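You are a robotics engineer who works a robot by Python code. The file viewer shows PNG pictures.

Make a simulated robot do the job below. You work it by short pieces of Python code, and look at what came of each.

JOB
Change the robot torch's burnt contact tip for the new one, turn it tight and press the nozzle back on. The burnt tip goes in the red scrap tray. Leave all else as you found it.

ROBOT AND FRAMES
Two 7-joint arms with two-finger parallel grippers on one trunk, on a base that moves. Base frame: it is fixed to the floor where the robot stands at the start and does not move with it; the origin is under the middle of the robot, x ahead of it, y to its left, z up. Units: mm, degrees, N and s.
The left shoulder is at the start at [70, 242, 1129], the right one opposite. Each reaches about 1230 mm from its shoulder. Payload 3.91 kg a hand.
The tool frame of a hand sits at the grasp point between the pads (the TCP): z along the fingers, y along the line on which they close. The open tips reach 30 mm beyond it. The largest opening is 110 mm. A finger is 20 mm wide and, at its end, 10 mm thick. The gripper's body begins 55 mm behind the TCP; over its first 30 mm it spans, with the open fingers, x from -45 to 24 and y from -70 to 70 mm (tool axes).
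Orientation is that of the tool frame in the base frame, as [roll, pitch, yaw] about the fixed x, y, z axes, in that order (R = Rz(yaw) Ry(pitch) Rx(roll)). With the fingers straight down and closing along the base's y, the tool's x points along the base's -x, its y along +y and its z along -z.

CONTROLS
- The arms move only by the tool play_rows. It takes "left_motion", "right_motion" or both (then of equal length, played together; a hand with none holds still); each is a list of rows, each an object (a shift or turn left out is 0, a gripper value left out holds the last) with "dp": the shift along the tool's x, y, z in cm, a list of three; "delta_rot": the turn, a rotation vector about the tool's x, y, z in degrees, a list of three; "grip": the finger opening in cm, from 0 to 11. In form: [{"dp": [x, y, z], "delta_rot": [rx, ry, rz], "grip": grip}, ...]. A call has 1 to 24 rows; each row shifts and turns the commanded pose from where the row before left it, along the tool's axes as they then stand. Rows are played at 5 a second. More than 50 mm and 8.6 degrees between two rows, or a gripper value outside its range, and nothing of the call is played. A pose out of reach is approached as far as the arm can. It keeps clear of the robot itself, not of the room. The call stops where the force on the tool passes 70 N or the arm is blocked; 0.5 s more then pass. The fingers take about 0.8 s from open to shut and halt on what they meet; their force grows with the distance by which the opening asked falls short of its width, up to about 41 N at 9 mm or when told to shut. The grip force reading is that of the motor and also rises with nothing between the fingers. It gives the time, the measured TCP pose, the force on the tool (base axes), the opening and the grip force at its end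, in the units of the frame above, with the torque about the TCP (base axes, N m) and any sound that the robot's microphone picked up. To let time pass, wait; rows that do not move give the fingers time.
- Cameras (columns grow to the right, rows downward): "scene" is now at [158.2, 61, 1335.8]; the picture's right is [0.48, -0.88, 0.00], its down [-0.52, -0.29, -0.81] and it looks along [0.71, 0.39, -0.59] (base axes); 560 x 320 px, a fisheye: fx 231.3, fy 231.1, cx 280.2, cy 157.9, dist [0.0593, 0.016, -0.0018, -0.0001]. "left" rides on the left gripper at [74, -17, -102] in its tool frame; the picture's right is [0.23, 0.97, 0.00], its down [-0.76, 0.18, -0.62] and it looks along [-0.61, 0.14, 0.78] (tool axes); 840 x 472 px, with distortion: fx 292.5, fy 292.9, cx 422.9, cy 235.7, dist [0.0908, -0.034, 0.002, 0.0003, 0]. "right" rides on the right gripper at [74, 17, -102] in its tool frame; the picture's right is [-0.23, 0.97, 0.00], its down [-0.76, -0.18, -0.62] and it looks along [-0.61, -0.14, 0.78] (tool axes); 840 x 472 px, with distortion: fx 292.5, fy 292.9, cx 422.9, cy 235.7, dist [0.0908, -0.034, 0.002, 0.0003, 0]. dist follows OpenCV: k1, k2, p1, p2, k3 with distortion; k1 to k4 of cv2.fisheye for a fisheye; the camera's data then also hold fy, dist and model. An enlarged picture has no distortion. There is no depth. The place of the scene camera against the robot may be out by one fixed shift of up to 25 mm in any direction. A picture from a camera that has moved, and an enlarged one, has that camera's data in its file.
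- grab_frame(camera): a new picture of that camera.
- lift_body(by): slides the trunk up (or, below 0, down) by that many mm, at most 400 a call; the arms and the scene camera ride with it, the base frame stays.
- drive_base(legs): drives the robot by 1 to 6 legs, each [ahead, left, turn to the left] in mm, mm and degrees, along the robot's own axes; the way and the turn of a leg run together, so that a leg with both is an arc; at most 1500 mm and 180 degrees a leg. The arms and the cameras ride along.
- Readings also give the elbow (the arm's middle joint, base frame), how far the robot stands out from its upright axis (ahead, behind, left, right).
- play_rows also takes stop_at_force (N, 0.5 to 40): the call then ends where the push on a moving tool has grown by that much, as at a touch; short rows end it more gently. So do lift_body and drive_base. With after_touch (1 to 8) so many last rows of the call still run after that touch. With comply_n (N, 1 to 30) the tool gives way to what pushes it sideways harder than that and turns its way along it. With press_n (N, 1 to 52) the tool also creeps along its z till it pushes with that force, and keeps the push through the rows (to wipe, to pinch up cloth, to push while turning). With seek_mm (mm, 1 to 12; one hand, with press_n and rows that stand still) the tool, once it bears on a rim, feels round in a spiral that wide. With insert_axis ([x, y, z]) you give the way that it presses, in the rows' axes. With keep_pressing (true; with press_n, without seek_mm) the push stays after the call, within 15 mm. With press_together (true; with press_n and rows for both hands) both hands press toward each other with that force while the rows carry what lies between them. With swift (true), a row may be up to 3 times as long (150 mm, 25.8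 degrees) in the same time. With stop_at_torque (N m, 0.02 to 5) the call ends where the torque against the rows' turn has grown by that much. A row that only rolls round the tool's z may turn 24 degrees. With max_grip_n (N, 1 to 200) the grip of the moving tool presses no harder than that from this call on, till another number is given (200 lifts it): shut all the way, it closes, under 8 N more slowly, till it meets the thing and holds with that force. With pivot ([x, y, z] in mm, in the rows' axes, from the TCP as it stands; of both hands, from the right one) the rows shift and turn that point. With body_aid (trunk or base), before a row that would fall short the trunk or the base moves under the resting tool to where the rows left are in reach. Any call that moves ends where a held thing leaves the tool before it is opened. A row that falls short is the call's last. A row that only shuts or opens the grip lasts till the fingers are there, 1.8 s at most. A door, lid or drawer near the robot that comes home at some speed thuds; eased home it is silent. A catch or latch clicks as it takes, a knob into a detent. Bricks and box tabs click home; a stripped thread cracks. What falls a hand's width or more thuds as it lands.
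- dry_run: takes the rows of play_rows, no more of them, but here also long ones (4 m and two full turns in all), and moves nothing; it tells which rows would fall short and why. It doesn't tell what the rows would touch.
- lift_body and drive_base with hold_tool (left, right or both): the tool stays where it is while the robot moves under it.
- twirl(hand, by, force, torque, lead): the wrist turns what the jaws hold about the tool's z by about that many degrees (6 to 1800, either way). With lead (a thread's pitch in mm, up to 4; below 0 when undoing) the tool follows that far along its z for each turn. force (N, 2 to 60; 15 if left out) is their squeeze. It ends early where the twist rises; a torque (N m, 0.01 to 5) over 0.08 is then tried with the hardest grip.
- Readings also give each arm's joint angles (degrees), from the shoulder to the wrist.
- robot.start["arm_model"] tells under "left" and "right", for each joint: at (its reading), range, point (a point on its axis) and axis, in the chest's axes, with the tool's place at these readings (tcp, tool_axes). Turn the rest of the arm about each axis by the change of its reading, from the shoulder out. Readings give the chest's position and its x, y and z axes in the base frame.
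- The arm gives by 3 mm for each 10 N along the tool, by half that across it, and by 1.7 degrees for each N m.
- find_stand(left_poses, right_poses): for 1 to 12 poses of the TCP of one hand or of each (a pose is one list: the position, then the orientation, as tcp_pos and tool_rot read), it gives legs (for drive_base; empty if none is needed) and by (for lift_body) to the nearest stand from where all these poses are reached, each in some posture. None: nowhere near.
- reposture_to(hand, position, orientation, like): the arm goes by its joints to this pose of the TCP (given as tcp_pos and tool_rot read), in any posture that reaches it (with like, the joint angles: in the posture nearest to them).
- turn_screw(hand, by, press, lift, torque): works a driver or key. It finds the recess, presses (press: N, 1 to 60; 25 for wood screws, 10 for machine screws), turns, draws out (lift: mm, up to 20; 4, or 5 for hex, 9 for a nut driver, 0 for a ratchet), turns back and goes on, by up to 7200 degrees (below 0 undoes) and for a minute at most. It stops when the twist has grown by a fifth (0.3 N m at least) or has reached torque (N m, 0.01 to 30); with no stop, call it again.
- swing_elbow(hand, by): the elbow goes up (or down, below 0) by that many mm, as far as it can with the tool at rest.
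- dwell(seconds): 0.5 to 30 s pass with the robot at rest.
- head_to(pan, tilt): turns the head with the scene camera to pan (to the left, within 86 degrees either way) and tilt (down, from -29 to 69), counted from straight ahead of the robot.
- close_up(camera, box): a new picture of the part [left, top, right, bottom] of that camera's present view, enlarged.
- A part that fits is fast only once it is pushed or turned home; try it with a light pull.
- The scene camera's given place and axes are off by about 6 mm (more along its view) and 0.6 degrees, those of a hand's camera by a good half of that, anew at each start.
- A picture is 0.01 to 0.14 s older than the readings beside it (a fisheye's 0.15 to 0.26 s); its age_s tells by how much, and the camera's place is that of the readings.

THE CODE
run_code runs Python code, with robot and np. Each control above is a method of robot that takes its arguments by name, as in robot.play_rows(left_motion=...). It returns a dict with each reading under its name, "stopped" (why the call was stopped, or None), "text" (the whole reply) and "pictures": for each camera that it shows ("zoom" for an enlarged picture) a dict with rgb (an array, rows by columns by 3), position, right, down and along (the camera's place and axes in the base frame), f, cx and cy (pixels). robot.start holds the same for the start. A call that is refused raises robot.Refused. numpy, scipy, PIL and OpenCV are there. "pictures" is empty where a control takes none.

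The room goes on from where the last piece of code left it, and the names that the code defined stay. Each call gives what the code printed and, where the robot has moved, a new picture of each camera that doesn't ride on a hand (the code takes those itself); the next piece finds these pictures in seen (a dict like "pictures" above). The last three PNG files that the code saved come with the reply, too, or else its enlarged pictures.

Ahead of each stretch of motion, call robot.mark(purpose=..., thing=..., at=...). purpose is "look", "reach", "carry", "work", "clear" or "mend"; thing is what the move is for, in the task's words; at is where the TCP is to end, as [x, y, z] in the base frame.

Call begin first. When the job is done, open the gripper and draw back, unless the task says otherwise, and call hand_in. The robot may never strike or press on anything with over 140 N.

Request:
begin()

```text
The code runs in /workdir/runs/start0.
clock: 0.0
left_tcp_pos: [493.3, 730.5, 1143.5]
left_tool_rot: [-180.0, 0.0, 180.0]
left_contact_force: [-0.5, 0.6, -0.3]
left_torque: [0.0, 0.03, 0.01]
left_width: 110.0
left_gripper_force: 0.1
left_joint angles: [-66.0, 82.6, 92.8, 108.5, 95.5, -115.7, 12.2]
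left_elbow: [36.7, 784.0, 1116.4]
right_tcp_pos: [534.0, 101.3, 1174.9]
right_tool_rot: [-180.0, 0.0, 180.0]
right_contact_force: [-0.4, -0.4, 0.4]
right_torque: [-0.01, 0.01, -0.03]
right_width: 109.8
right_gripper_force: 0.1
right_joint angles: [95.2, 17.0, -66.7, 116.0, -74.3, 109.7, -77.2]
right_elbow: [597.4, -367.7, 1191.0]
trunk travel left (down, up): [-574.0, 366.0]
robot x, y, heading: [-0.6, 2.2, 0.1]
stands out: [682.0, 270.0, 859.0, 445.0]
chest position: [7.3, 5.0, 1127.8]
chest axes: [[1.0, 0.0, -0.007], [0.0, 1.0, -0.0049], [0.007, 0.0049, 1.0]]
head pan, tilt: [28.9, 35.6]
at 0 s; pictures: scene
```

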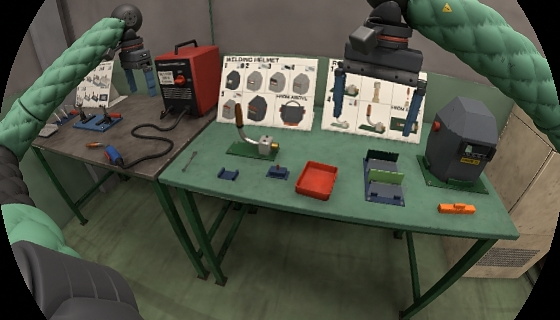

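```python
print(robot.start.keys())
print(robot.start['arm_model'])
p=robot.start['pictures']['scene']
print({k:v for k,v in p.items() if k!='rgb'})
from PIL import Image
def sv(pic,name):
    Image.fromarray(np.asarray(pic['rgb']).astype(np.uint8)).save(name)
r=robot.close_up(camera='scene',box=[170,90,350,210]); z1=r['pictures']['zoom']; sv(z1,'z1.png')
print(r['text']); print({k:v for k,v in z1.items() if k!='rgb'}, z1['rgb'].shape)
r=robot.close_up(camera='scene',box=[310,50,440,145]); z2=r['pictures']['zoom']; sv(z2,'z2.png')
r=robot.grab_frame(camera='right'); sv(r['pictures']['right'],'r.png'); r0=r['pictures']['right']
print({k:v for k,v in r0.items() if k!='rgb'})
```

```text
dict_keys(['stopped', 'text', 'clock', 'left_tcp_pos', 'left_tool_rot', 'left_contact_force', 'left_torque', 'left_width', 'left_gripper_force', 'left_joint angles', 'left_elbow', 'right_tcp_pos', 'right_tool_rot', 'right_contact_force', 'right_torque', 'right_width', 'right_gripper_force', 'right_joint angles', 'right_elbow', 'trunk travel left (down, up)', 'robot x, y, heading', 'stands out', 'chest position', 'chest axes', 'head pan, tilt', 'pictures', 'arm_model'])
{'left': {'at': [-66.04, 82.63, 92.77, 108.48, 95.54, -115.75, 12.24], 'range': [[-66.0, 170.0], [-23.0, 147.0], [-147.0, 147.0], [2.0, 144.0], [-164.0, 164.0], [-115.0, 115.0], [-172.0, 172.0]], 'point': [[62.1, 150.4, 1.9], [62.1, 237.0, 2.3], [43.1, 397.9, -5.5], [31.6, 778.1, -6.9], [177.5, 783.4, 67.9], [474.2, 717.3, 219.0], [475.0, 717.8, 164.0]], 'axis': [[0.0, -1.0, -0.0049], [0.4125, 0.0044, -0.9109], [0.1169, -0.992, 0.0481], [0.4557, 0.0105, -0.8901], [-0.874, 0.1948, -0.4451], [-0.212, -0.9772, -0.0116], [-0.0141, -0.0088, 0.9999]], 'slides': [False, False, False, False, False, False, False], 'tcp': [476.9, 719.0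, 29.0], 'tool_axes': [[-0.9999, 0.0001, -0.0141], [0.0, 1.0, 0.0088], [0.0141, 0.0088, -0.9999]]}, 'right': {'at': [95.16, 16.99, -66.66, 116.04, -74.31, 109.66, -77.21], 'range': [[-66.0, 170.0], [-23.0, 147.0], [-147.0, 147.0], [2.0, 144.0], [-164.0, 164.0], [-115.0, 115.0], [-172.0, 172.0]], 'point': [[62.1, -161.4, 0.4], [62.1, -248.0, 0.0], [216.5, -295.5, 14.8], [585.4, -373.7, 65.0], [586.9, -222.9, 129.5], [514.8, 87.9, 245.4], [515.5, 88.3, 190.4]], 'axis': [[0.0, -1.0, -0.0049], [0.0968, 0.0048, -0.9953], [0.9519, -0.2926, 0.0912], [-0.2041, -0.3832, 0.9008], [-0.2124, 0.9156, 0.3414], [-0.9752, -0.2208, -0.0146], [0.0131, 0.0084, -0.9999]], 'slides': [False, False, False, False, False, False, False], 'tcp': [517.3, 89.5, 55.4], 'tool_axes': [[-0.9999, 0.0007, -0.0131], [0.0006, 1.0, 0.0084], [0.0131, 0.0084, -0.9999]]}}
{'position': array([ 158.2,   61. , 1335.8]), 'right': array([ 0.4832, -0.8755,  0.0009]), 'down': array([-0.5151, -0.2851, -0.8083]), 'along': array([ 0.708 ,  0.3902, -0.5887]), 'f': 231.3, 'cx': 280.2, 'cy': 157.9, 'fy': 231.1, 'dist': array([ 0.0593,  0.016 , -0.0018, -0.0001]), 'model': 'fisheye', 'age_s': 0.217}
2.89 times; it has an f, cx and cy of its own
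{'position': array([ 158.2,   61. , 1335.8]), 'right': array([ 0.4832, -0.8755,  0.0009]), 'down': array([-0.5151, -0.2851, -0.8083]), 'along': array([ 0.708 ,  0.3902, -0.5887]), 'f': 668.5, 'cx': 347.9, 'cy': 305.7, 'age_s': 0.217} (560, 560, 3)
{'position': array([ 459.6,  119. , 1277.1]), 'right': array([ 0.2266,  0.974 , -0.0016]), 'down': array([ 0.7618, -0.1762,  0.6234]), 'along': array([ 0.6069, -0.1424, -0.7819]), 'f': 292.5, 'cx': 422.9, 'cy': 235.7, 'fy': 292.9, 'dist': array([ 0.0908, -0.034 ,  0.002 ,  0.0003,  0.    ]), 'model': 'radial', 'age_s': 0.126}
at 0 s; pictures: z1.png, z2.png, r.png
```

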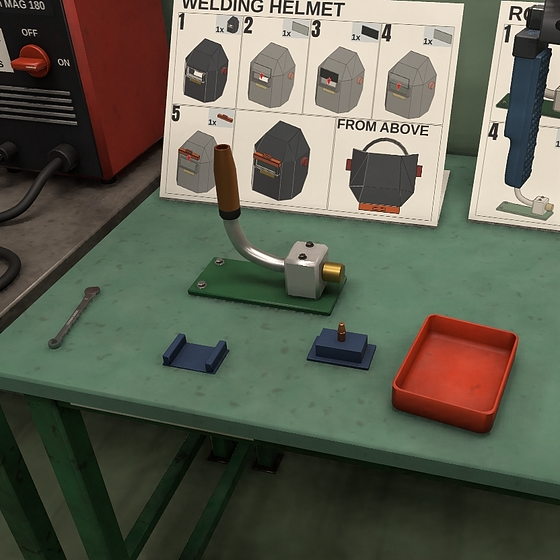

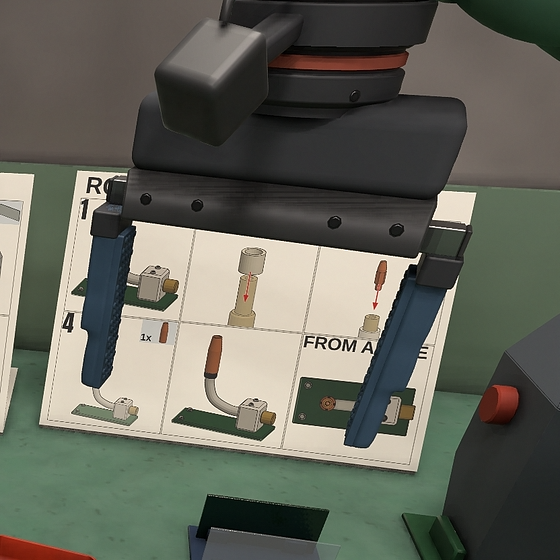

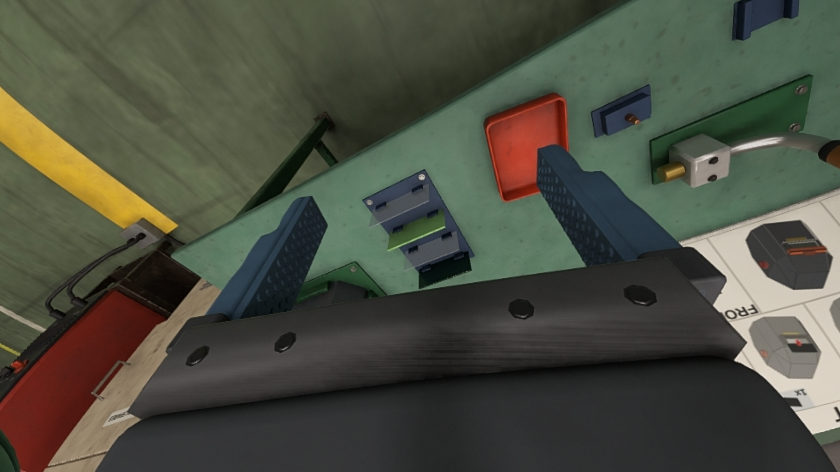

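```python
r=robot.close_up(camera='scene',box=[220,95,295,170]); z3=r['pictures']['zoom']; sv(z3,'z3.png')
r=robot.close_up(camera='scene',box=[175,140,300,200]); z4=r['pictures']['zoom']; sv(z4,'z4.png')
r=robot.grab_frame(camera='left'); l0=r['pictures']['left']; sv(l0,'l.png')
print({k:v for k,v in l0.items() if k!='rgb'})
```

```text
{'position': array([ 420. ,  713.8, 1243.9]), 'right': array([-0.2272,  0.9739, -0.0013]), 'down': array([0.7621, 0.1786, 0.6223]), 'along': array([ 0.6063,  0.1403, -0.7827]), 'f': 292.5, 'cx': 422.9, 'cy': 235.7, 'fy': 292.9, 'dist': array([ 0.0908, -0.034 ,  0.002 ,  0.0003,  0.    ]), 'model': 'radial', 'age_s': 0.126}
at 0 s; pictures: z3.png, z4.png, l.png
```

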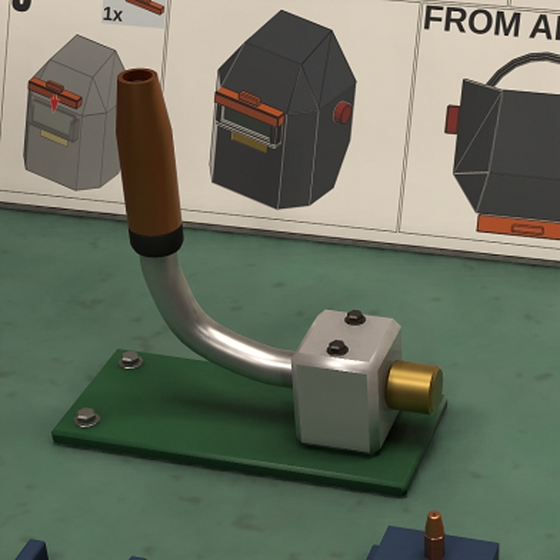

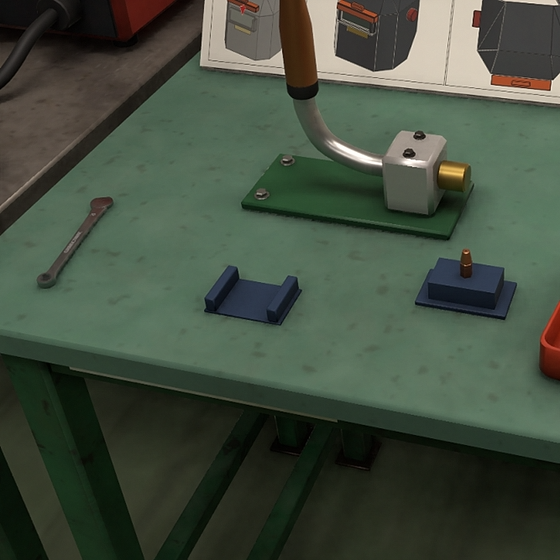

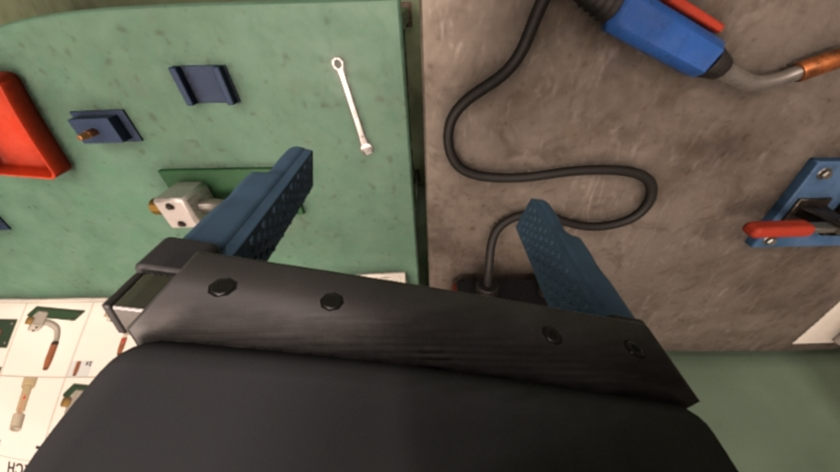

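```python
r=robot.close_up(camera='left',box=[0,290,180,470]); a=r['pictures']['zoom']; Image.fromarray(a['rgb'][::-1,::-1]).save('z3.png')
r=robot.close_up(camera='scene',box=[345,70,415,140]); z4b=r['pictures']['zoom']; sv(z4b,'z4.png')
r=robot.close_up(camera='left',box=[300,45,420,165]); zl=r['pictures']['zoom']; sv(zl,'l.png')
```

```text
at 0 s; pictures: z3.png, z4.png, l.png
```

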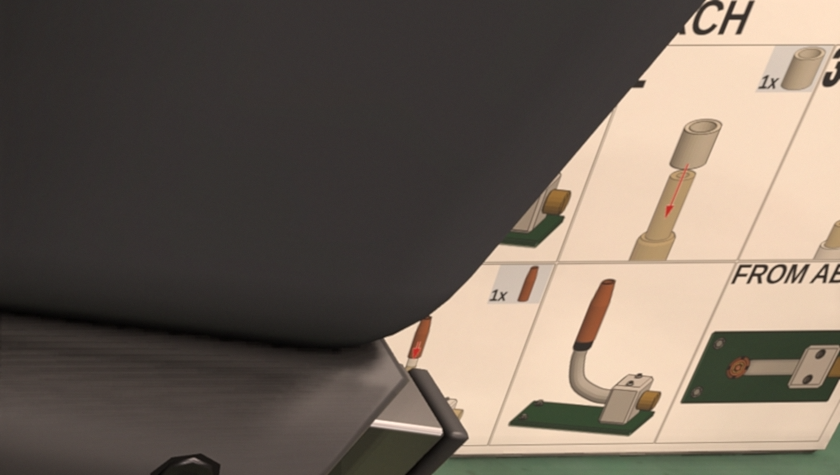

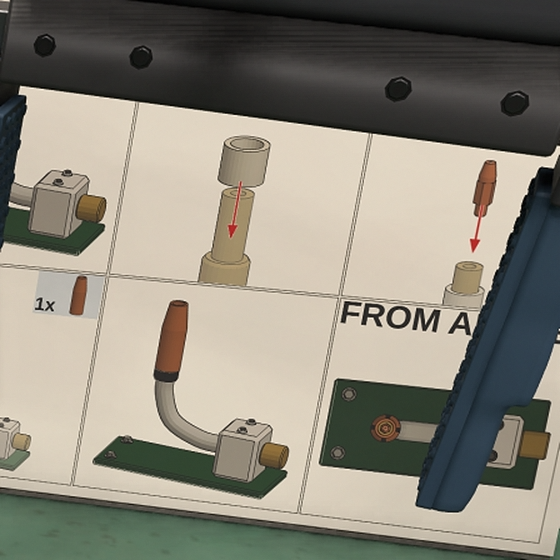

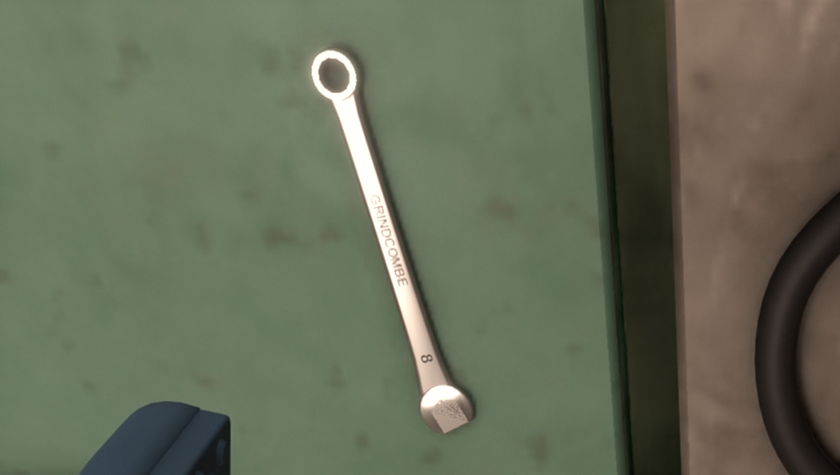

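```python
import cv2
from scipy.spatial.transform import Rotation as Rot
def ray(p,u,v):
    if p.get('model')=='fisheye':
        K=np.array([[p['f'],0,p['cx']],[0,p['fy'],p['cy']],[0,0,1]])
        x,y=cv2.fisheye.undistortPoints(np.array([[[u,v]]],float),K,np.array(p['dist']))[0,0]
    elif p.get('model')=='radial':
        K=np.array([[p['f'],0,p['cx']],[0,p['fy'],p['cy']],[0,0,1]])
        x,y=cv2.undistortPointsIter(np.array([[[u,v]]],float),K,np.array(p['dist']),None,None,(3,100,1e-9))[0,0]
    else:
        x=(u-p['cx'])/p['f']; y=(v-p['cy'])/p['f']
    d=x*np.array(p['right'])+y*np.array(p['down'])+np.array(p['along'])
    return np.array(p['position'],float), d/np.linalg.norm(d)
def proj(p,P):
    d=np.array(P,float)-p['position']
    c=np.array([d@p['right'],d@p['down'],d@p['along']])
    if p.get('model')=='fisheye':
        K=np.array([[p['f'],0,p['cx']],[0,p['fy'],p['cy']],[0,0,1]])
        return cv2.fisheye.projectPoints(c.reshape(1,1,3),np.zeros(3),np.zeros(3),K,np.array(p['dist']))[0].ravel()
    if p.get('model')=='radial':
        K=np.array([[p['f'],0,p['cx']],[0,p['fy'],p['cy']],[0,0,1]])
        return cv2.projectPoints(c.reshape(1,3),np.zeros(3),np.zeros(3),K,np.array(p['dist']))[0].ravel()
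    return np.array([p['cx']+p['f']*c[0]/c[2],p['cy']+p['f']*c[1]/c[2]])
def tri(*obs):
    A=np.zeros((3,3));b=np.zeros(3);rs=[ray(*o) for o in obs]
    for o,d in rs:
        M=np.eye(3)-np.outer(d,d);A+=M;b+=M@o
    X=np.linalg.solve(A,b)
    return X.round(1),[round(float(np.linalg.norm(np.cross(X-o,d))),1) for o,d in rs]
def onz(p,u,v,z):
    o,d=ray(p,u,v); return o+d*(z-o[2])/d[2]
def zoom(cam,box,name):
    z=robot.close_up(camera=cam,box=[int(round(b)) for b in box])['pictures']['zoom']; sv(z,name); return z
zr1=zoom('right',[580,60,840,206],'a.png')
zl1=zoom('left',[50,50,330,240],'b.png')
zs1=zoom('scene',[255,145,345,205],'c.png')
```

```text
at 0 s; pictures: a.png, b.png, c.png
```

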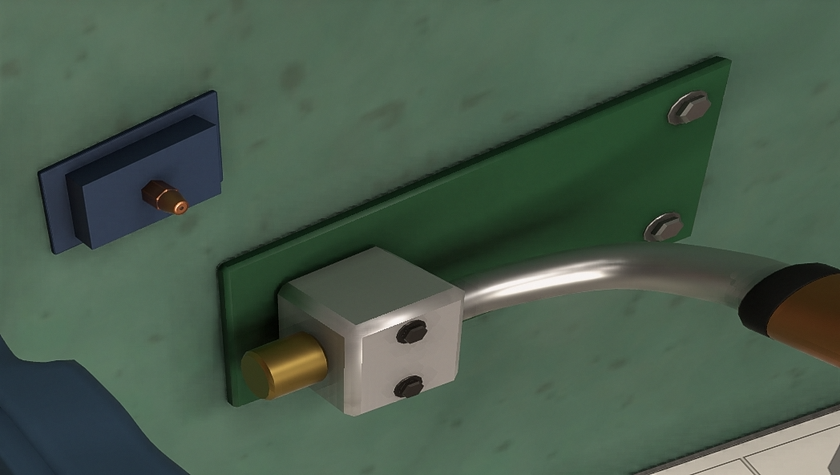

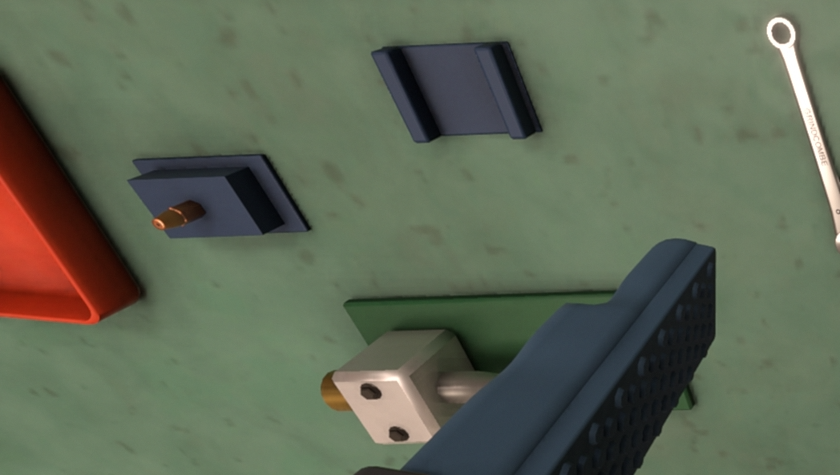

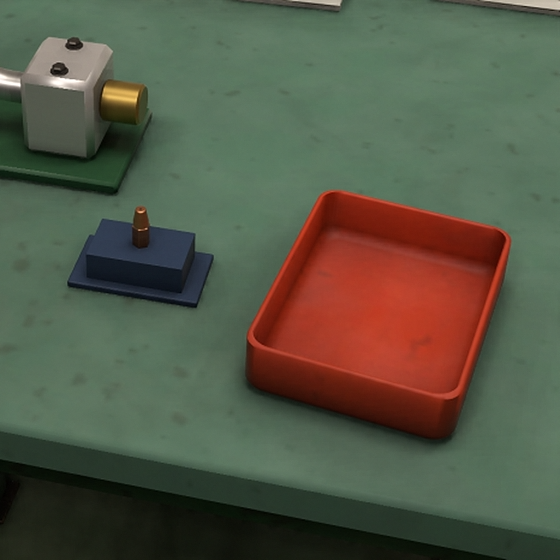

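```python
print('tip LR',tri((zr1,181,208),(zl1,159,224)))
print('tip LRS',tri((zr1,181,208),(zl1,159,224),(zs1,141,209)))
print('b1 LR',tri((zr1,415,331),(zl1,369,391)), tri((zr1,415,331),(zl1,369,391),(zs1,59,66)))
print('b2 LR',tri((zr1,411,386),(zl1,397,434)), tri((zr1,411,386),(zl1,397,434),(zs1,74,41)))
print('holder plate corner near-left', tri((zr1,215,91),(zl1,265,155)), tri((zr1,215,91),(zl1,265,155),(zs1,68,282)))
print('holder plate corner near-right', tri((zr1,38,172),(zl1,133,160)), tri((zr1,38,172),(zl1,133,160),(zs1,197,303)))
print('base corner', tri((zr1,219,266),(zl1,345,302)), tri((zr1,219,266),(zl1,345,302),(zs1,118,188)))
print('base bolts', tri((zr1,694,105),(z3,87,415)), tri((zr1,668,226),(z3,131,357)))
zr2=zoom('right',[700,0,840,80],'a.png')
zr3=zoom('right',[740,120,840,190],'b.png')
zs2=zoom('scene',[220,95,262,145],'c.png')
```

```text
tip LR (array([644.2, 351.9, 888.1]), [0.3, 0.3])
tip LRS (array([647.8, 347.9, 891.2]), [5.2, 6.1, 10.5])
b1 LR (array([707.9, 441.1, 909.1]), [0.7, 0.7]) (array([711.9, 437.2, 913.3]), [5.6, 7.4, 12.4])
b2 LR (array([735.1, 448.3, 909. ]), [0.7, 0.7]) (array([739.3, 444.3, 913.1]), [5.8, 7.4, 12.6])
holder plate corner near-left (array([616.3, 379.8, 848.4]), [0.0, 0.0]) (array([619.9, 376.2, 851.5]), [5.0, 5.8, 10.2])
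holder plate corner near-right (array([633.9, 313.6, 848.3]), [0.4, 0.4]) (array([637.5, 309.6, 851.4]), [5.8, 5.7, 10.7])
base corner (array([694.5, 396.7, 850. ]), [0.3, 0.3]) (array([698.6, 392.7, 853.8]), [6.3, 6.4, 12.0])
base bolts (array([644.3, 524.1, 894.5]), [0.8, 0.8]) (array([690.2, 533. , 898.6]), [1.0, 1.0])
at 0 s; pictures: a.png, b.png, c.png
```

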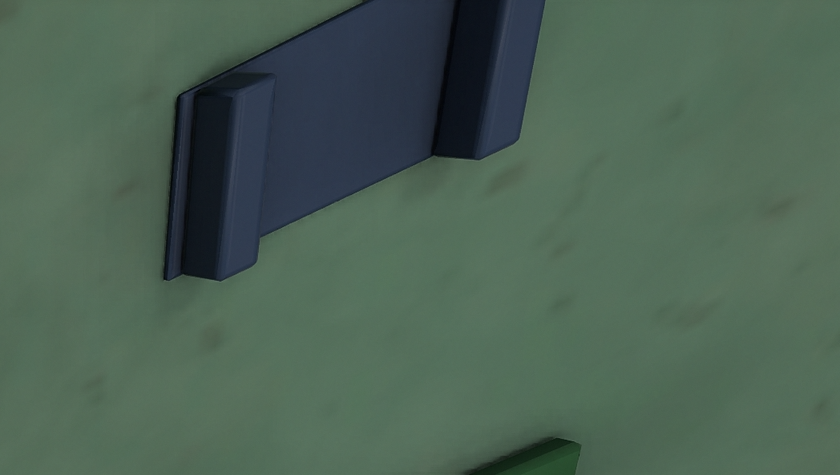

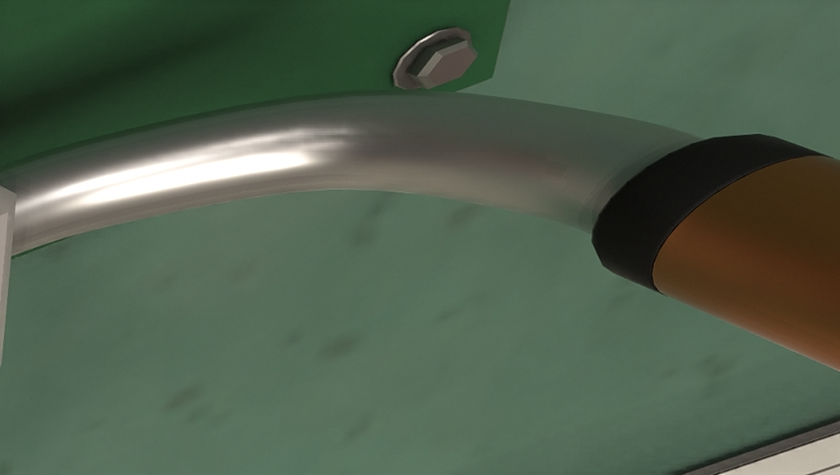

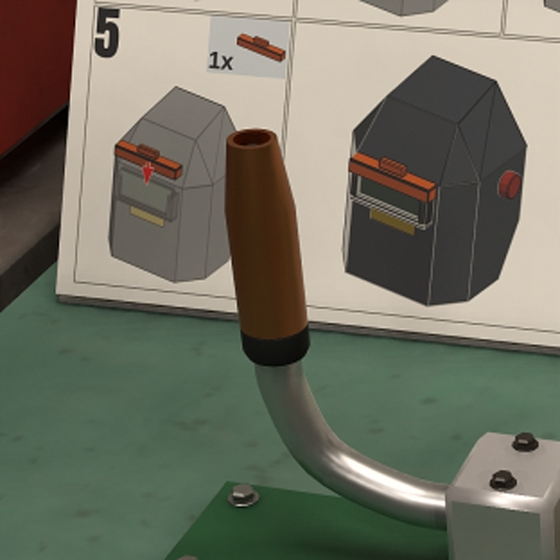

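```python
from scipy.optimize import least_squares
pts=[(tri((zr1,181,208),(zl1,159,224))[0],(zs1,141,209)),
(tri((zr1,415,331),(zl1,369,391))[0],(zs1,59,66)),
(tri((zr1,411,386),(zl1,397,434))[0],(zs1,74,41)),
(tri((zr1,215,91),(zl1,265,155))[0],(zs1,68,282)),
(tri((zr1,38,172),(zl1,133,160))[0],(zs1,197,303)),
(tri((zr1,219,266),(zl1,345,302))[0],(zs1,118,188)),
(onz(zr1,694,105,856),(z3,87,415)),
(onz(zr1,668,226,856),(z3,131,357)),
(onz(zl,334,73,847),(z4,46,280)),
(tri((zr2,165,280),(zl1,414,141))[0],(z4,299,290)),
(tri((zr2,178,96),(zl1,372,52))[0],(z4,280,325)),
]
for P,o in pts: print(P.round(1))
def adj(p,x):
    q=dict(p); q['position']=p['position']+x[:3]
    R=Rot.from_rotvec(np.radians(x[3:6])).as_matrix()
    for k in('right','down','along'): q[k]=R@p[k]
    return q
def res(x):
    out=[]
    for P,(p,u,v) in pts:
        o,d=ray(adj(p,x),u,v); out+=list(np.cross(P-o,d))
    return np.array(out+list(x[:3]/15)+list(x[3:]/0.6))
s=least_squares(res,np.zeros(6)); SX=s.x; print(SX.round(2), np.linalg.norm(s.fun[:-6].reshape(-1,3),axis=1).round(1))
S=lambda p:adj(p,SX)
print('ring top centre',tri((S(zs2),275,331),(zr3,750,215)))
print('ring bottom',tri((S(zs2),277,355),(zr3,675,195)))
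print('base corners',onz(zr1,730,58,850),onz(zr1,219,266,850),onz(zr1,230,405,850),onz(zr1,692,238,850))
```

```text
[644.2 351.9 888.1]
[707.9 441.1 909.1]
[735.1 448.3 909. ]
[616.3 379.8 848.4]
[633.9 313.6 848.3]
[694.5 396.7 850. ]
[662.5 563.6 856. ]
[715.6 577.9 856. ]
[501.6 631.  847. ]
[587.7 458.4 853.3]
[549.9 448.4 852.7]
[ 20.34   6.05 -25.92   0.47   0.42   1.44] [0.1 0.1 0.8 1.4 2.4 1.5 2.9 1.6 2.7 4.1 3.1]
ring top centre (array([698.5, 534.2, 950.4]), [2.4, 2.4])
ring bottom (array([701. , 536.5, 938. ]), [1.7, 1.7])
base corners [648.86476195 574.80857036 850.        ] [694.18076479 396.62515616 850.        ] [771.59960224 417.73975773 850.        ] [727.74115686 597.4147869  850.        ]
at 0 s; pictures: none, as the robot has not moved
```

```python
def near_axis(p,u,v,xy):
    o,d=ray(p,u,v); t=((np.array(xy)-o[:2])@d[:2])/(d[:2]@d[:2]); P=o+t*d
    return P.round(1), round(float(np.linalg.norm(P[:2]-xy)),1), t
ax=np.array([698.6,535])
for n,uv in dict(top=(251,137),ringtop=(275,330),ringbot=(277,354),taper=(260,212),tl=(226,140),tr=(277,138),wl=(226,215),wr=(295,208),rl=(241,335),rr=(308,328)).items():
    print(n,near_axis(S(zs2),*uv,ax))
sc=S(robot.start['pictures']['scene'])
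print('poster bl,br',onz(S(z1),161,196,847),onz(S(z1),437,227,847))
print('tray', [onz(S(zs1),u,v,875).round() for u,v in [(325,190),(512,232),(462,402),(246,343)]])
print('tray bottom', [onz(S(zs1),u,v,847).round() for u,v in [(447,438),(249,385)]])
print('tray R', [onz(r0,u,v,875).round() for u,v in [(484,119),(566,92),(503,203)]])
print('poster top', tri((sc,319,57),(l0,0,470)))
print(robot.find_stand(left_poses=[[698,535,1000,180,0,180],[698,535,1120,180,0,180]],right_poses=[[698,535,1000,180,0,180],[698,535,1080,180,0,180],[644,352,880,180,0,180],[670,240,880,180,0,180]]))
```

```text
top (array([ 699.9,  533.5, 1022.9]), 2.0, np.float64(756.178431893483))
ringtop (array([699.8, 533.7, 948.1]), 1.7, np.float64(787.6269959335473))
ringbot (array([699.5, 534. , 938.2]), 1.4, np.float64(792.2275108684628))
taper (array([699.8, 533.7, 994.9]), 1.8, np.float64(767.2518653059049))
tl (array([ 694.1,  539.9, 1022.6]), 6.6, np.float64(756.2503116026359))
tr (array([ 705.7,  526.9, 1021.8]), 10.8, np.float64(756.5346234426509))
wl (array([691.7, 542.4, 995. ]), 10.1, np.float64(767.1284930885595))
wr (array([707.8, 524.3, 995.3]), 14.1, np.float64(766.9636226155367))
rl (array([691.3, 542.8, 947.5]), 10.7, np.float64(787.7951896928005))
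rr (array([707.6, 524.6, 947.6]), 13.7, np.float64(787.709610030838))
poster bl,br [825.76264513 780.38483533 847.        ] [943.80274953 376.2869669  847.        ]
tray [array([719., 286., 875.]), array([734., 192., 875.]), array([611., 172., 875.]), array([597., 269., 875.])]
tray bottom [array([614., 177., 847.]), array([600., 268., 847.])]
tray R [array([598., 169., 875.]), array([591., 269., 875.]), array([735., 186., 875.])]
poster top (array([ 914.8,  350.8, 1153.1]), [0.0, 0.0])
{'stopped': None, 'text': 'legs: [[150.0, 150.0, 0.0]]\nby: 0.0', 'legs': [[150.0, 150.0, 0.0]], 'by': 0.0, 'pictures': {}}
at 0 s; pictures: scene
```

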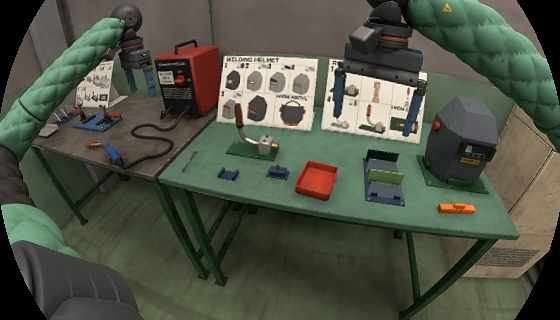

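```python
print('table edge',[onz(sc,u,v,846).round() for u,v in [(160,179),(300,211),(519,236)]], [onz(r0,u,v,846).round() for u,v in [(172,256),(400,133),(620,3)]])
print('welder base',[onz(sc,u,v,846).round() for u,v in [(165,113),(197,118),(218,107)]])
o,d=ray(sc,189,60); print(o,d)
P=onz(sc,197,118,846); print('welder top',near_axis(sc,189,60,P[:2]))
def Rof(rpy): return Rot.from_euler('xyz',rpy,degrees=True).as_matrix()
def Rdown(yaw): return Rof([180,0,180+yaw])
last=robot.start
def pose(h,r=None):
    r=r or last
    return np.array(r[h+'_tcp_pos'],float), Rof(r[h+'_tool_rot'])
def mkrows(P0,R0,poses,grips=None):
    rows=[];P=P0;R=R0
    for i,(Pn,Rn) in enumerate(poses):
        row={'dp':(R.T@(Pn-P)/10).tolist(),'delta_rot':Rot.from_matrix(R.T@Rn).as_rotvec(degrees=True).tolist()}
        if grips is not None and grips[i] is not None: row['grip']=float(grips[i])
        rows.append(row);P=Pn;R=Rn
    return rows
P,R=pose('right')
print(robot.dry_run(right_motion=mkrows(P,R,[(np.array([698,535,1090.]),Rdown(0)),(np.array([698,535,1000.]),Rdown(0))]))['text'])
```

```text
table edge [array([429., 674., 846.]), array([546., 227., 846.]), array([ 734., -412.,  846.])] [array([ 734., -436.,  846.]), array([600.,  51., 846.]), array([520., 330., 846.])]
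welder base [array([ 770., 1117.,  846.]), array([806., 897., 846.]), array([948., 893., 846.])]
[ 178.53627745   67.04599046 1309.87966391] [ 0.6021989   0.77841929 -0.1772566 ]
welder top (array([ 815.2,  890.1, 1122.5]), 12.1, np.float64(1057.2786539576812))
right hand would fall short: row 1, 2 (row 1: joint 2 at its end (1 is at the shoulder); short by 54.0 mm and 0.0 degrees; no clear posture reaches the last pose from here; it does with the base 71.0 mm ahead and 71.0 to the left; it does with the tool turned by [15.0, 0.0, 0.0] degrees about the base axes; with body_aid the robot looks for a place from which the rows are in reach)
at 0 s; pictures: scene
```

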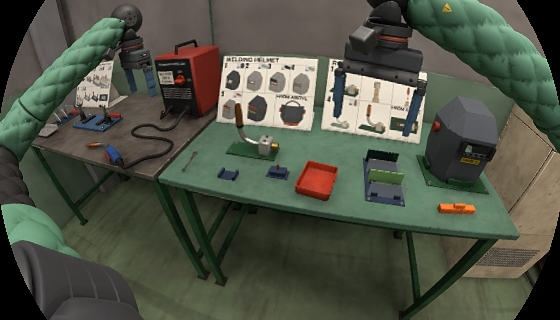

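```python
robot.mark(purpose='reach',thing='robot torch',at=[584,361,1175])
last=robot.drive_base(legs=[[50,260,0]]); print(last['text'])
r1=robot.grab_frame(camera='right')['pictures']['right']; sv(r1,'a.png')
l1=robot.grab_frame(camera='left')['pictures']['left']; sv(l1,'b.png')
```

```text
clock: 2.9
left_tcp_pos: [542.7, 993.7, 1142.2]
left_tool_rot: [-179.9, -0.1, -179.9]
left_contact_force: [-0.4, -0.5, 0.0]
left_torque: [-0.02, 0.01, 0.02]
left_width: 110.0
left_gripper_force: 0.0
left_joint angles: [-66.0, 82.6, 92.7, 108.4, 95.6, -115.8, 12.2]
left_elbow: [89.5, 1046.9, 1118.1]
right_tcp_pos: [584.3, 365.6, 1174.3]
right_tool_rot: [-179.9, 0.0, 180.0]
right_contact_force: [0.4, 0.4, 0.1]
right_torque: [0.0, 0.03, 0.02]
right_width: 109.8
right_gripper_force: 0.1
right_joint angles: [95.1, 16.9, -66.7, 116.0, -74.3, 109.7, -77.2]
right_elbow: [644.1, -105.1, 1192.2]
trunk travel left (down, up): [-574.0, 366.0]
robot x, y, heading: [50.3, 263.7, 0.3]
stands out: [682.0, 270.0, 859.0, 444.0]
chest position: [58.7, 268.5, 1128.3]
chest axes: [[1.0, 0.001, -0.0071], [-0.001, 1.0, -0.0054], [0.0071, 0.0054, 1.0]]
head pan, tilt: [28.9, 35.6]
at 3 s; pictures: scene, a.png, b.png
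```

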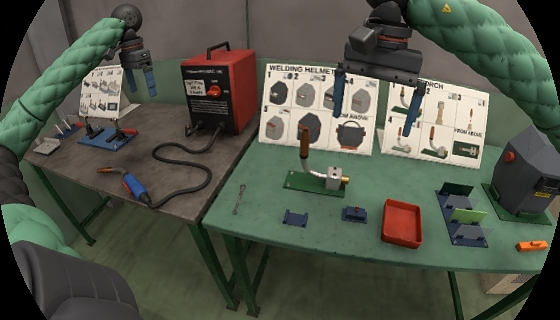

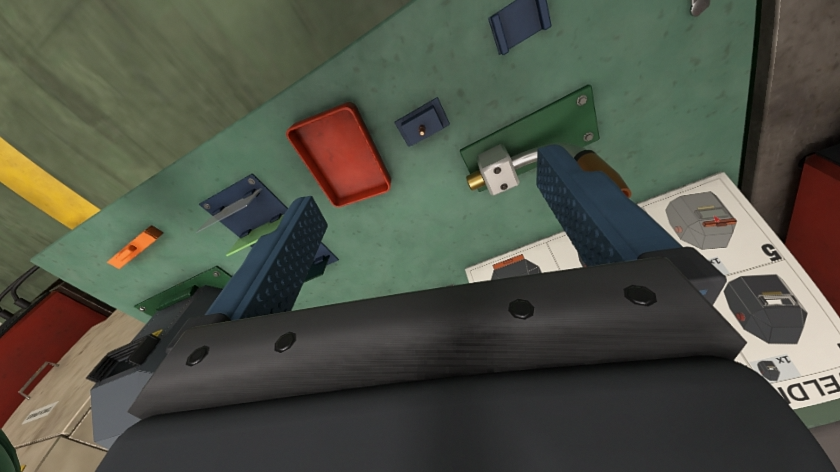

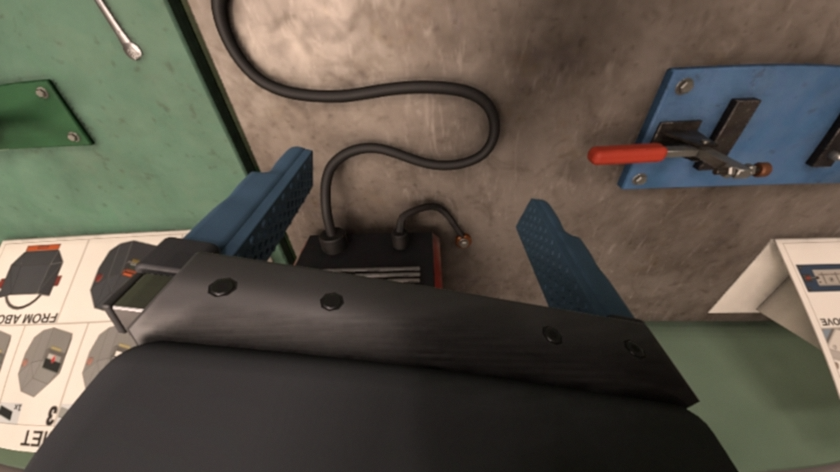

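```python
zp=zoom('scene',[378,70,492,175],'a.png')
zs3=zoom('scene',[280,120,360,200],'b.png')
zr4=zoom('right',[455,75,655,215],'c.png')
```

```text
at 3 s; pictures: a.png, b.png, c.png
```

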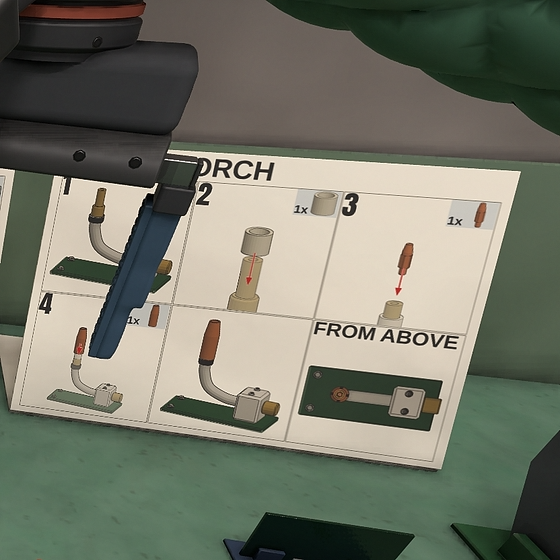

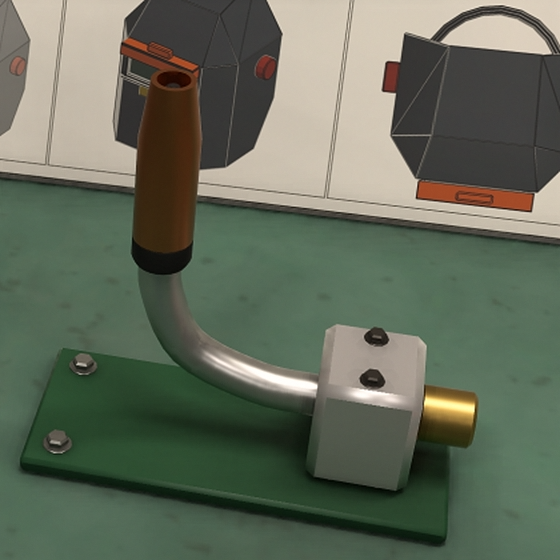

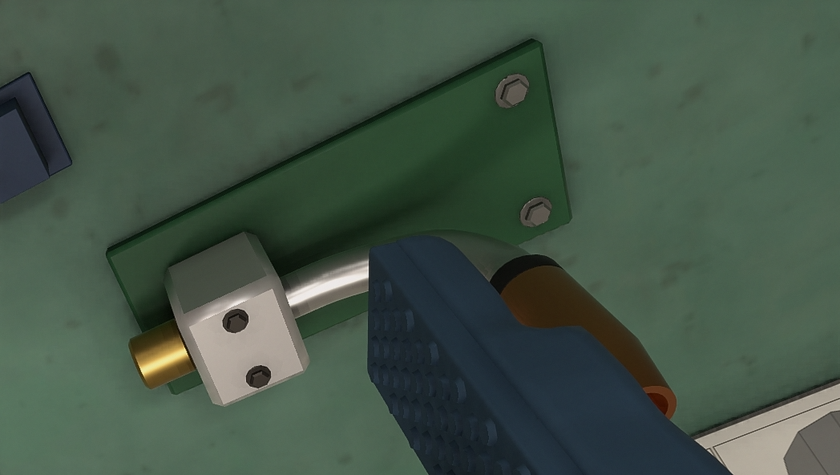

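```python
print('b1',tri((zr4,235,322),(zr1,415,331),(zl1,369,391)), tri((S(zs3),372,376),(S(zs1),59,66)))
print('b2',tri((zr4,259,378),(zr1,411,386),(zl1,397,434)), tri((S(zs3),376,334),(S(zs1),74,41)))
print('bb1',tri((zr4,514,92),(zr1,694,105)), tri((S(zs3),57,438),(S(z3),87,415)))
print('bb2',tri((zr4,538,214),(zr1,668,226)), tri((S(zs3),83,362),(S(z3),131,357)))
print('noz top',tri((S(zs3),174,79),(S(zs2),251,137)), tri((S(zs3),174,79),(S(zs2),251,137),(zr4,656,404)), onz(zr4,656,404,1023))
def smooth(n):
    t=np.arange(1,n+1)/n
    return 0.5*(1-np.cos(np.pi*t))*0.6+t*0.4
def path(P0,R0,way,vmax=40,wmax=7.5,nmin=3,rad=0):
    # way: list of (P,R); rounded polyline, eased timing
    Ps=[P0]+[np.array(w[0],float) for w in way]; Rs=[R0]+[w[1] for w in way]
    from scipy.spatial.transform import Slerp
    c=[max(np.linalg.norm(Ps[i+1]-Ps[i])/vmax, np.degrees(Rot.from_matrix(Rs[i].T@Rs[i+1]).magnitude())/wmax,1e-3) for i in range(len(way))]
    T=np.r_[0,np.cumsum(c)]
    n=max(nmin,int(np.ceil(T[-1]*1.35)))
    sl=Slerp(T,Rot.from_matrix(Rs)); Pa=np.array(Ps)
    f=lambda t:np.array([np.interp(t,T,Pa[:,k]) for k in range(3)])
    out=[]
    for s in smooth(n):
        t=min(s*T[-1],T[-1]); w=min(rad,t,T[-1]-t)
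        P=np.mean([f(t+e*w) for e in np.linspace(-1,1,9)],axis=0)
        out.append((P,sl(t).as_matrix()))
    return out
P,R=pose('left')
for yaw in (0,14,-30):
    print(yaw,robot.dry_run(left_motion=mkrows(P,R,[(np.array([698,535,1085.]),Rdown(yaw)),(np.array([698,535,985.]),Rdown(yaw))]))['text'])
```

```text
b1 (array([708.4, 440.1, 909. ]), [1.6, 1.2, 1.2]) (array([715.2, 446.6, 903. ]), [0.5, 0.5])
b2 (array([735.7, 447.5, 908.9]), [1.4, 1.0, 1.1]) (array([742.4, 454.5, 902.5]), [0.5, 0.5])
bb1 (array([660.8, 557.7, 861.7]), [0.9, 0.9]) (array([667.7, 564.9, 852.4]), [0.1, 0.1])
bb2 (array([712.9, 571.6, 861.9]), [0.8, 0.8]) (array([718.5, 578.9, 853.2]), [0.5, 0.5])
noz top (array([ 701.9,  535.6, 1021.2]), [0.5, 0.5]) (array([ 702.5,  536.8, 1020.9]), [1.0, 0.7, 1.3]) [ 700.76989383  536.92835218 1023.        ]
0 every row is in reach
14 every row is in reach
-30 every row is in reach
at 3 s; pictures: scene
```

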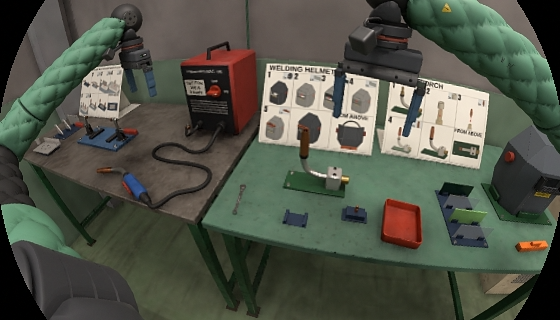

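```python
def show(r,hs=('left','right')):
    print('clock',r['clock'],'stopped',r['stopped'])
    for h in hs:
        print(h,r[h+'_tcp_pos'],r[h+'_tool_rot'],'F',r[h+'_contact_force'],'T',r[h+'_torque'],'w',r[h+'_width'],'g',r[h+'_gripper_force'],'q',r[h+'_joint angles'])
    known=('clock','left_','right_','trunk','robot x','stands','chest','head')
    for ln in r['text'].split('\n'):
        if not ln.startswith(known): print('  >',ln)
def go(h,way,grip=None,g0=None,vmax=40,wmax=7.5,nmin=3,rad=0,start=None,**kw):
    global last
    P,R=start or pose(h)
    ps=path(P,R,way,vmax,wmax,nmin,rad)
    gr=None
    if grip is not None:
        w0=last[h+'_width']/10 if g0 is None else g0
        gr=[min(11,max(0,w0+(grip-w0)*min(1,(i+1)/(0.7*len(ps))))) for i in range(len(ps))]
    rows=mkrows(P,R,ps,gr)
    assert len(rows)<=24,len(rows)
    last=robot.play_rows(**{h+'_motion':rows},**kw); show(last,(h,)); return last
robot.mark(purpose='reach',thing='nozzle',at=[700,535,985])
go('left',[([700,535,1078],Rdown(0))],grip=6)
l2=robot.grab_frame(camera='left')['pictures']['left']; sv(l2,'a.png')
u,v=proj(l2,[700,535,1000]); zl2=zoom('left',[u-80,v-60,u+80,v+60],'b.png')
```

```text
clock 7.4 stopped None
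left [698.9, 532.2, 1081.5] [-179.8, 0.0, -179.9] F [0.1, -0.5, 0.2] T [-0.03, 0.02, -0.02] w 59.8 g 0.1 q [-48.9, 125.7, 57.7, 119.6, 110.9, -81.3, 57.2]
  > left joints allow a turn about the tool's z of: [230.0, -130.0]
at 7 s; pictures: scene, a.png, b.png
```

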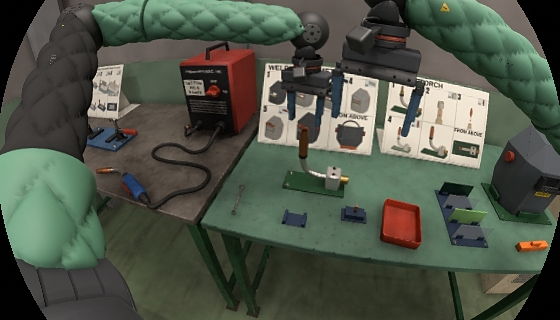

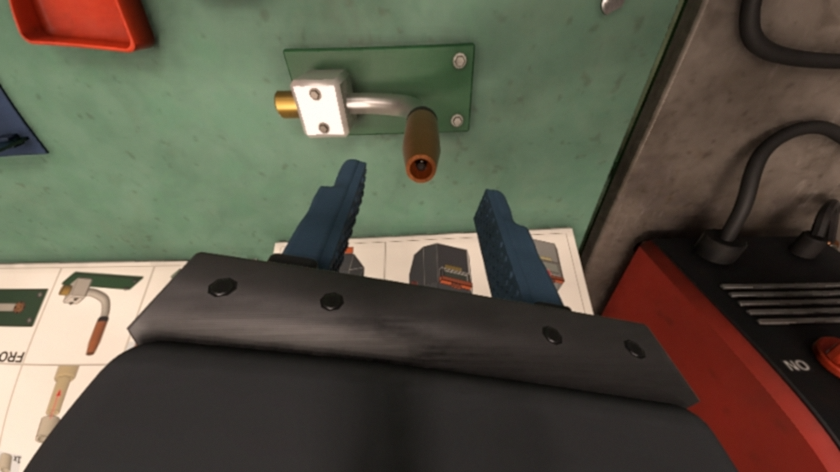

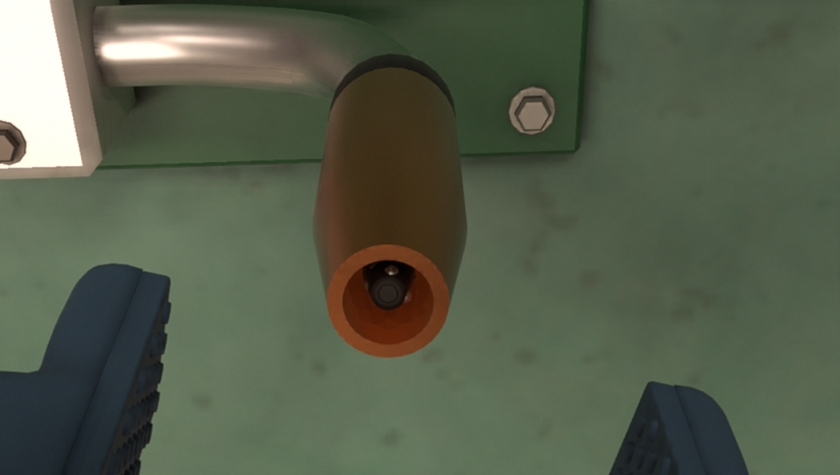

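```python
print(tri((zl2,388,300),(zr4,656,404)), tri((zl2,388,300),(S(zs2),251,137),(S(zs3),174,79)), onz(zl2,388,300,1022))
print('bb2',tri((zl2,533,111),(zr4,538,214),(zr1,668,226)))
zf1=zoom('left',[320,150,400,230],'a.png')
zf2=zoom('left',[455,175,535,255],'b.png')
P,R=pose('left')
for z,s in((zf1,-1),(zf2,1)):
    print([proj(z,P+R@np.array([x,s*29.9,30])).round() for x in(10,0,-10)])
```

```text
(array([ 695.3,  530.4, 1033. ]), [1.9, 1.9]) (array([ 700.2,  532.8, 1023. ]), [2.8, 0.7, 2.1]) [ 702.38780937  530.64867582 1022.        ]
bb2 (array([714.4, 572.3, 860.8]), [1.7, 0.2, 1.7])
[array([465.,  45.]), array([452., 157.]), array([439., 260.])]
[array([378.,  52.]), array([337., 151.]), array([299., 242.])]
at 7 s; pictures: a.png, b.png
```

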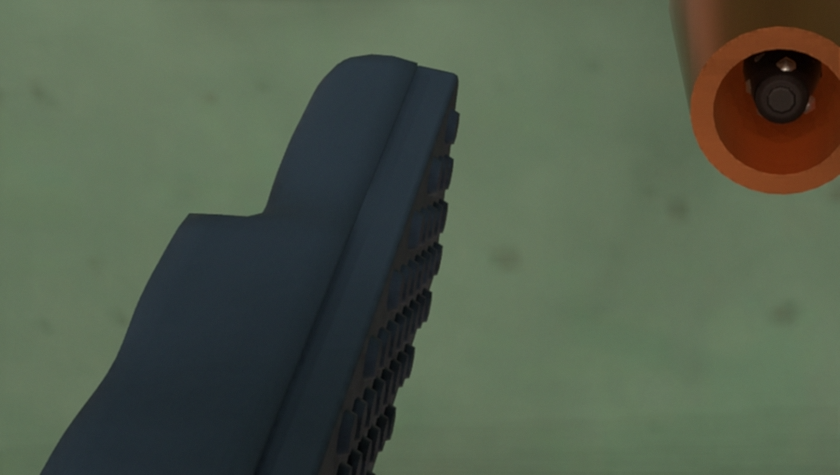

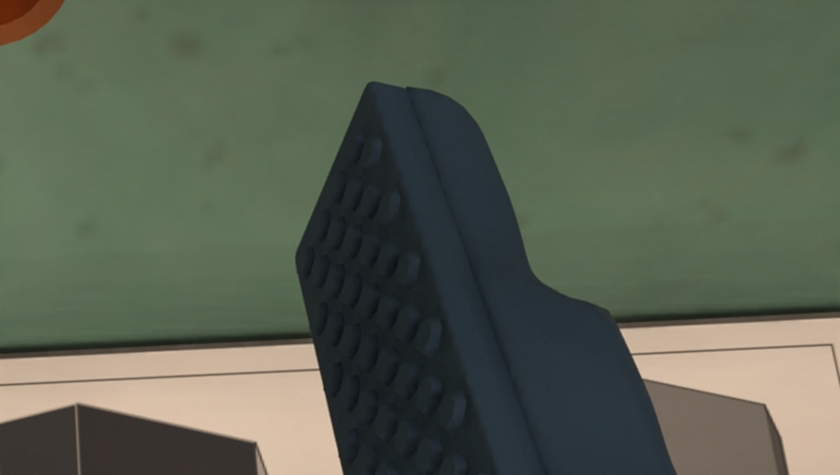

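```python
robot.mark(purpose='reach',thing='nozzle',at=[700.3,531,986])
go('left',[([700.3,531,986],Rdown(0))],grip=4.0,vmax=25)
l3=robot.grab_frame(camera='left')['pictures']['left']; sv(l3,'a.png')
zl3=zoom('left',[340,150,510,290],'b.png')
```

```text
clock 9.2 stopped None
left [698.7, 530.4, 983.9] [180.0, 0.2, 179.6] F [-0.4, 0.1, -0.4] T [-0.02, -0.03, 0.02] w 40.3 g 0.0 q [-49.4, 128.7, 46.5, 122.0, 105.5, -69.6, 58.2]
  > left joints allow a turn about the tool's z of: [230.0, -120.0]
at 9 s; pictures: scene, a.png, b.png
```

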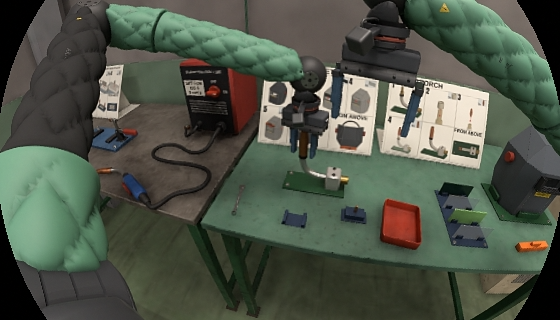

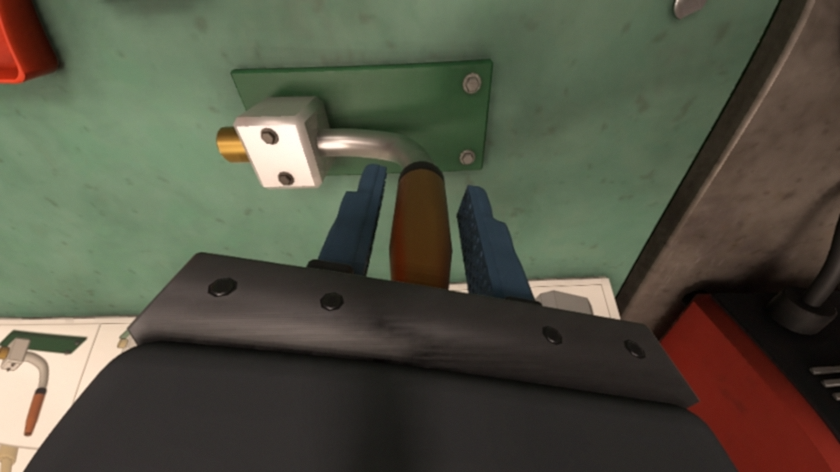

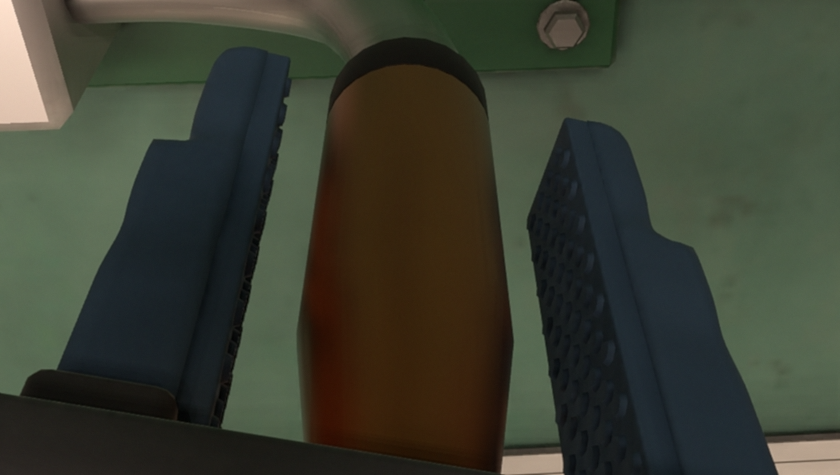

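```python
print('bb2',tri((zl2,533,111),(zl3,564,27)))
def circ_res(x,obs):
    out=[]
    for p,u,v in obs:
        Q=onz(p,u,v,x[2]); out.append(np.hypot(Q[0]-x[0],Q[1]-x[1])-x[3])
    return out
obs=[(zl2,331,108),(zl2,455,112),(zl2,393,67),(zl2,355,77),(zl2,430,79),(zl3,329,112),(zl3,487,114),(zl3,408,64),(zl3,360,75),(zl3,455,77)]
s=least_squares(circ_res,[700,531,948,12],args=(obs,)); print(s.x.round(2),s.fun.round(2))
P,R=pose('left'); print(R.T@(s.x[:3]-P))
# side lines of the cylinder
def cyl_res(x,obs):
    out=[]
    for p,u,v in obs:
        o,d=ray(p,u,v); n=np.cross(d,[0,0,1.]); n/=np.linalg.norm(n)
        out.append(abs((np.array([x[0],x[1],0])-o)@n)-x[2])
    return out
obs=[(zl3,298,340),(zl3,513,340),(zl3,326,130),(zl3,490,130)]
for r_ in (11,11.5,12):
    s2=least_squares(lambda x:cyl_res([x[0],x[1],r_],obs),[700,531]); print(r_,s2.x.round(2),s2.fun.round(2))
```

```text
bb2 (array([719.5, 574.3, 848. ]), [0.2, 0.2])
[703.37 530.96 947.11  13.2 ] [-0.12 -0.   -0.05  0.13 -0.03 -0.02  0.08 -0.1   0.16 -0.05]
[-4.53643247  0.5929028  36.81065381]
11 [691.25 528.43] [-0.03 -0.1   0.03  0.1 ]
11.5 [694.29 529.08] [-0.03 -0.11  0.03  0.1 ]
12 [697.34 529.73] [-0.03 -0.11  0.03  0.11]
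at 9 s; pictures: none, as the robot has not moved
```

```python
last=robot.play_rows(left_motion=[{'grip':0},{},{}]); show(last,('left',))
l4=robot.grab_frame(camera='left')['pictures']['left']
zl4=zoom('left',[340,150,510,290],'b.png')
zs5=zoom('scene',[275,115,335,175],'a.png')
```

```text
clock 10.4 stopped None
left [697.3, 529.8, 985.1] [-179.9, 0.2, 179.7] F [1.4, -5.9, -0.7] T [-0.1, -0.06, -0.05] w 24.7 g 41.0 q [-49.4, 128.6, 46.6, 122.1, 105.5, -69.4, 58.3]
  > left joints allow a turn about the tool's z of: [230.0, -120.0]
at 10 s; pictures: scene, b.png, a.png
```

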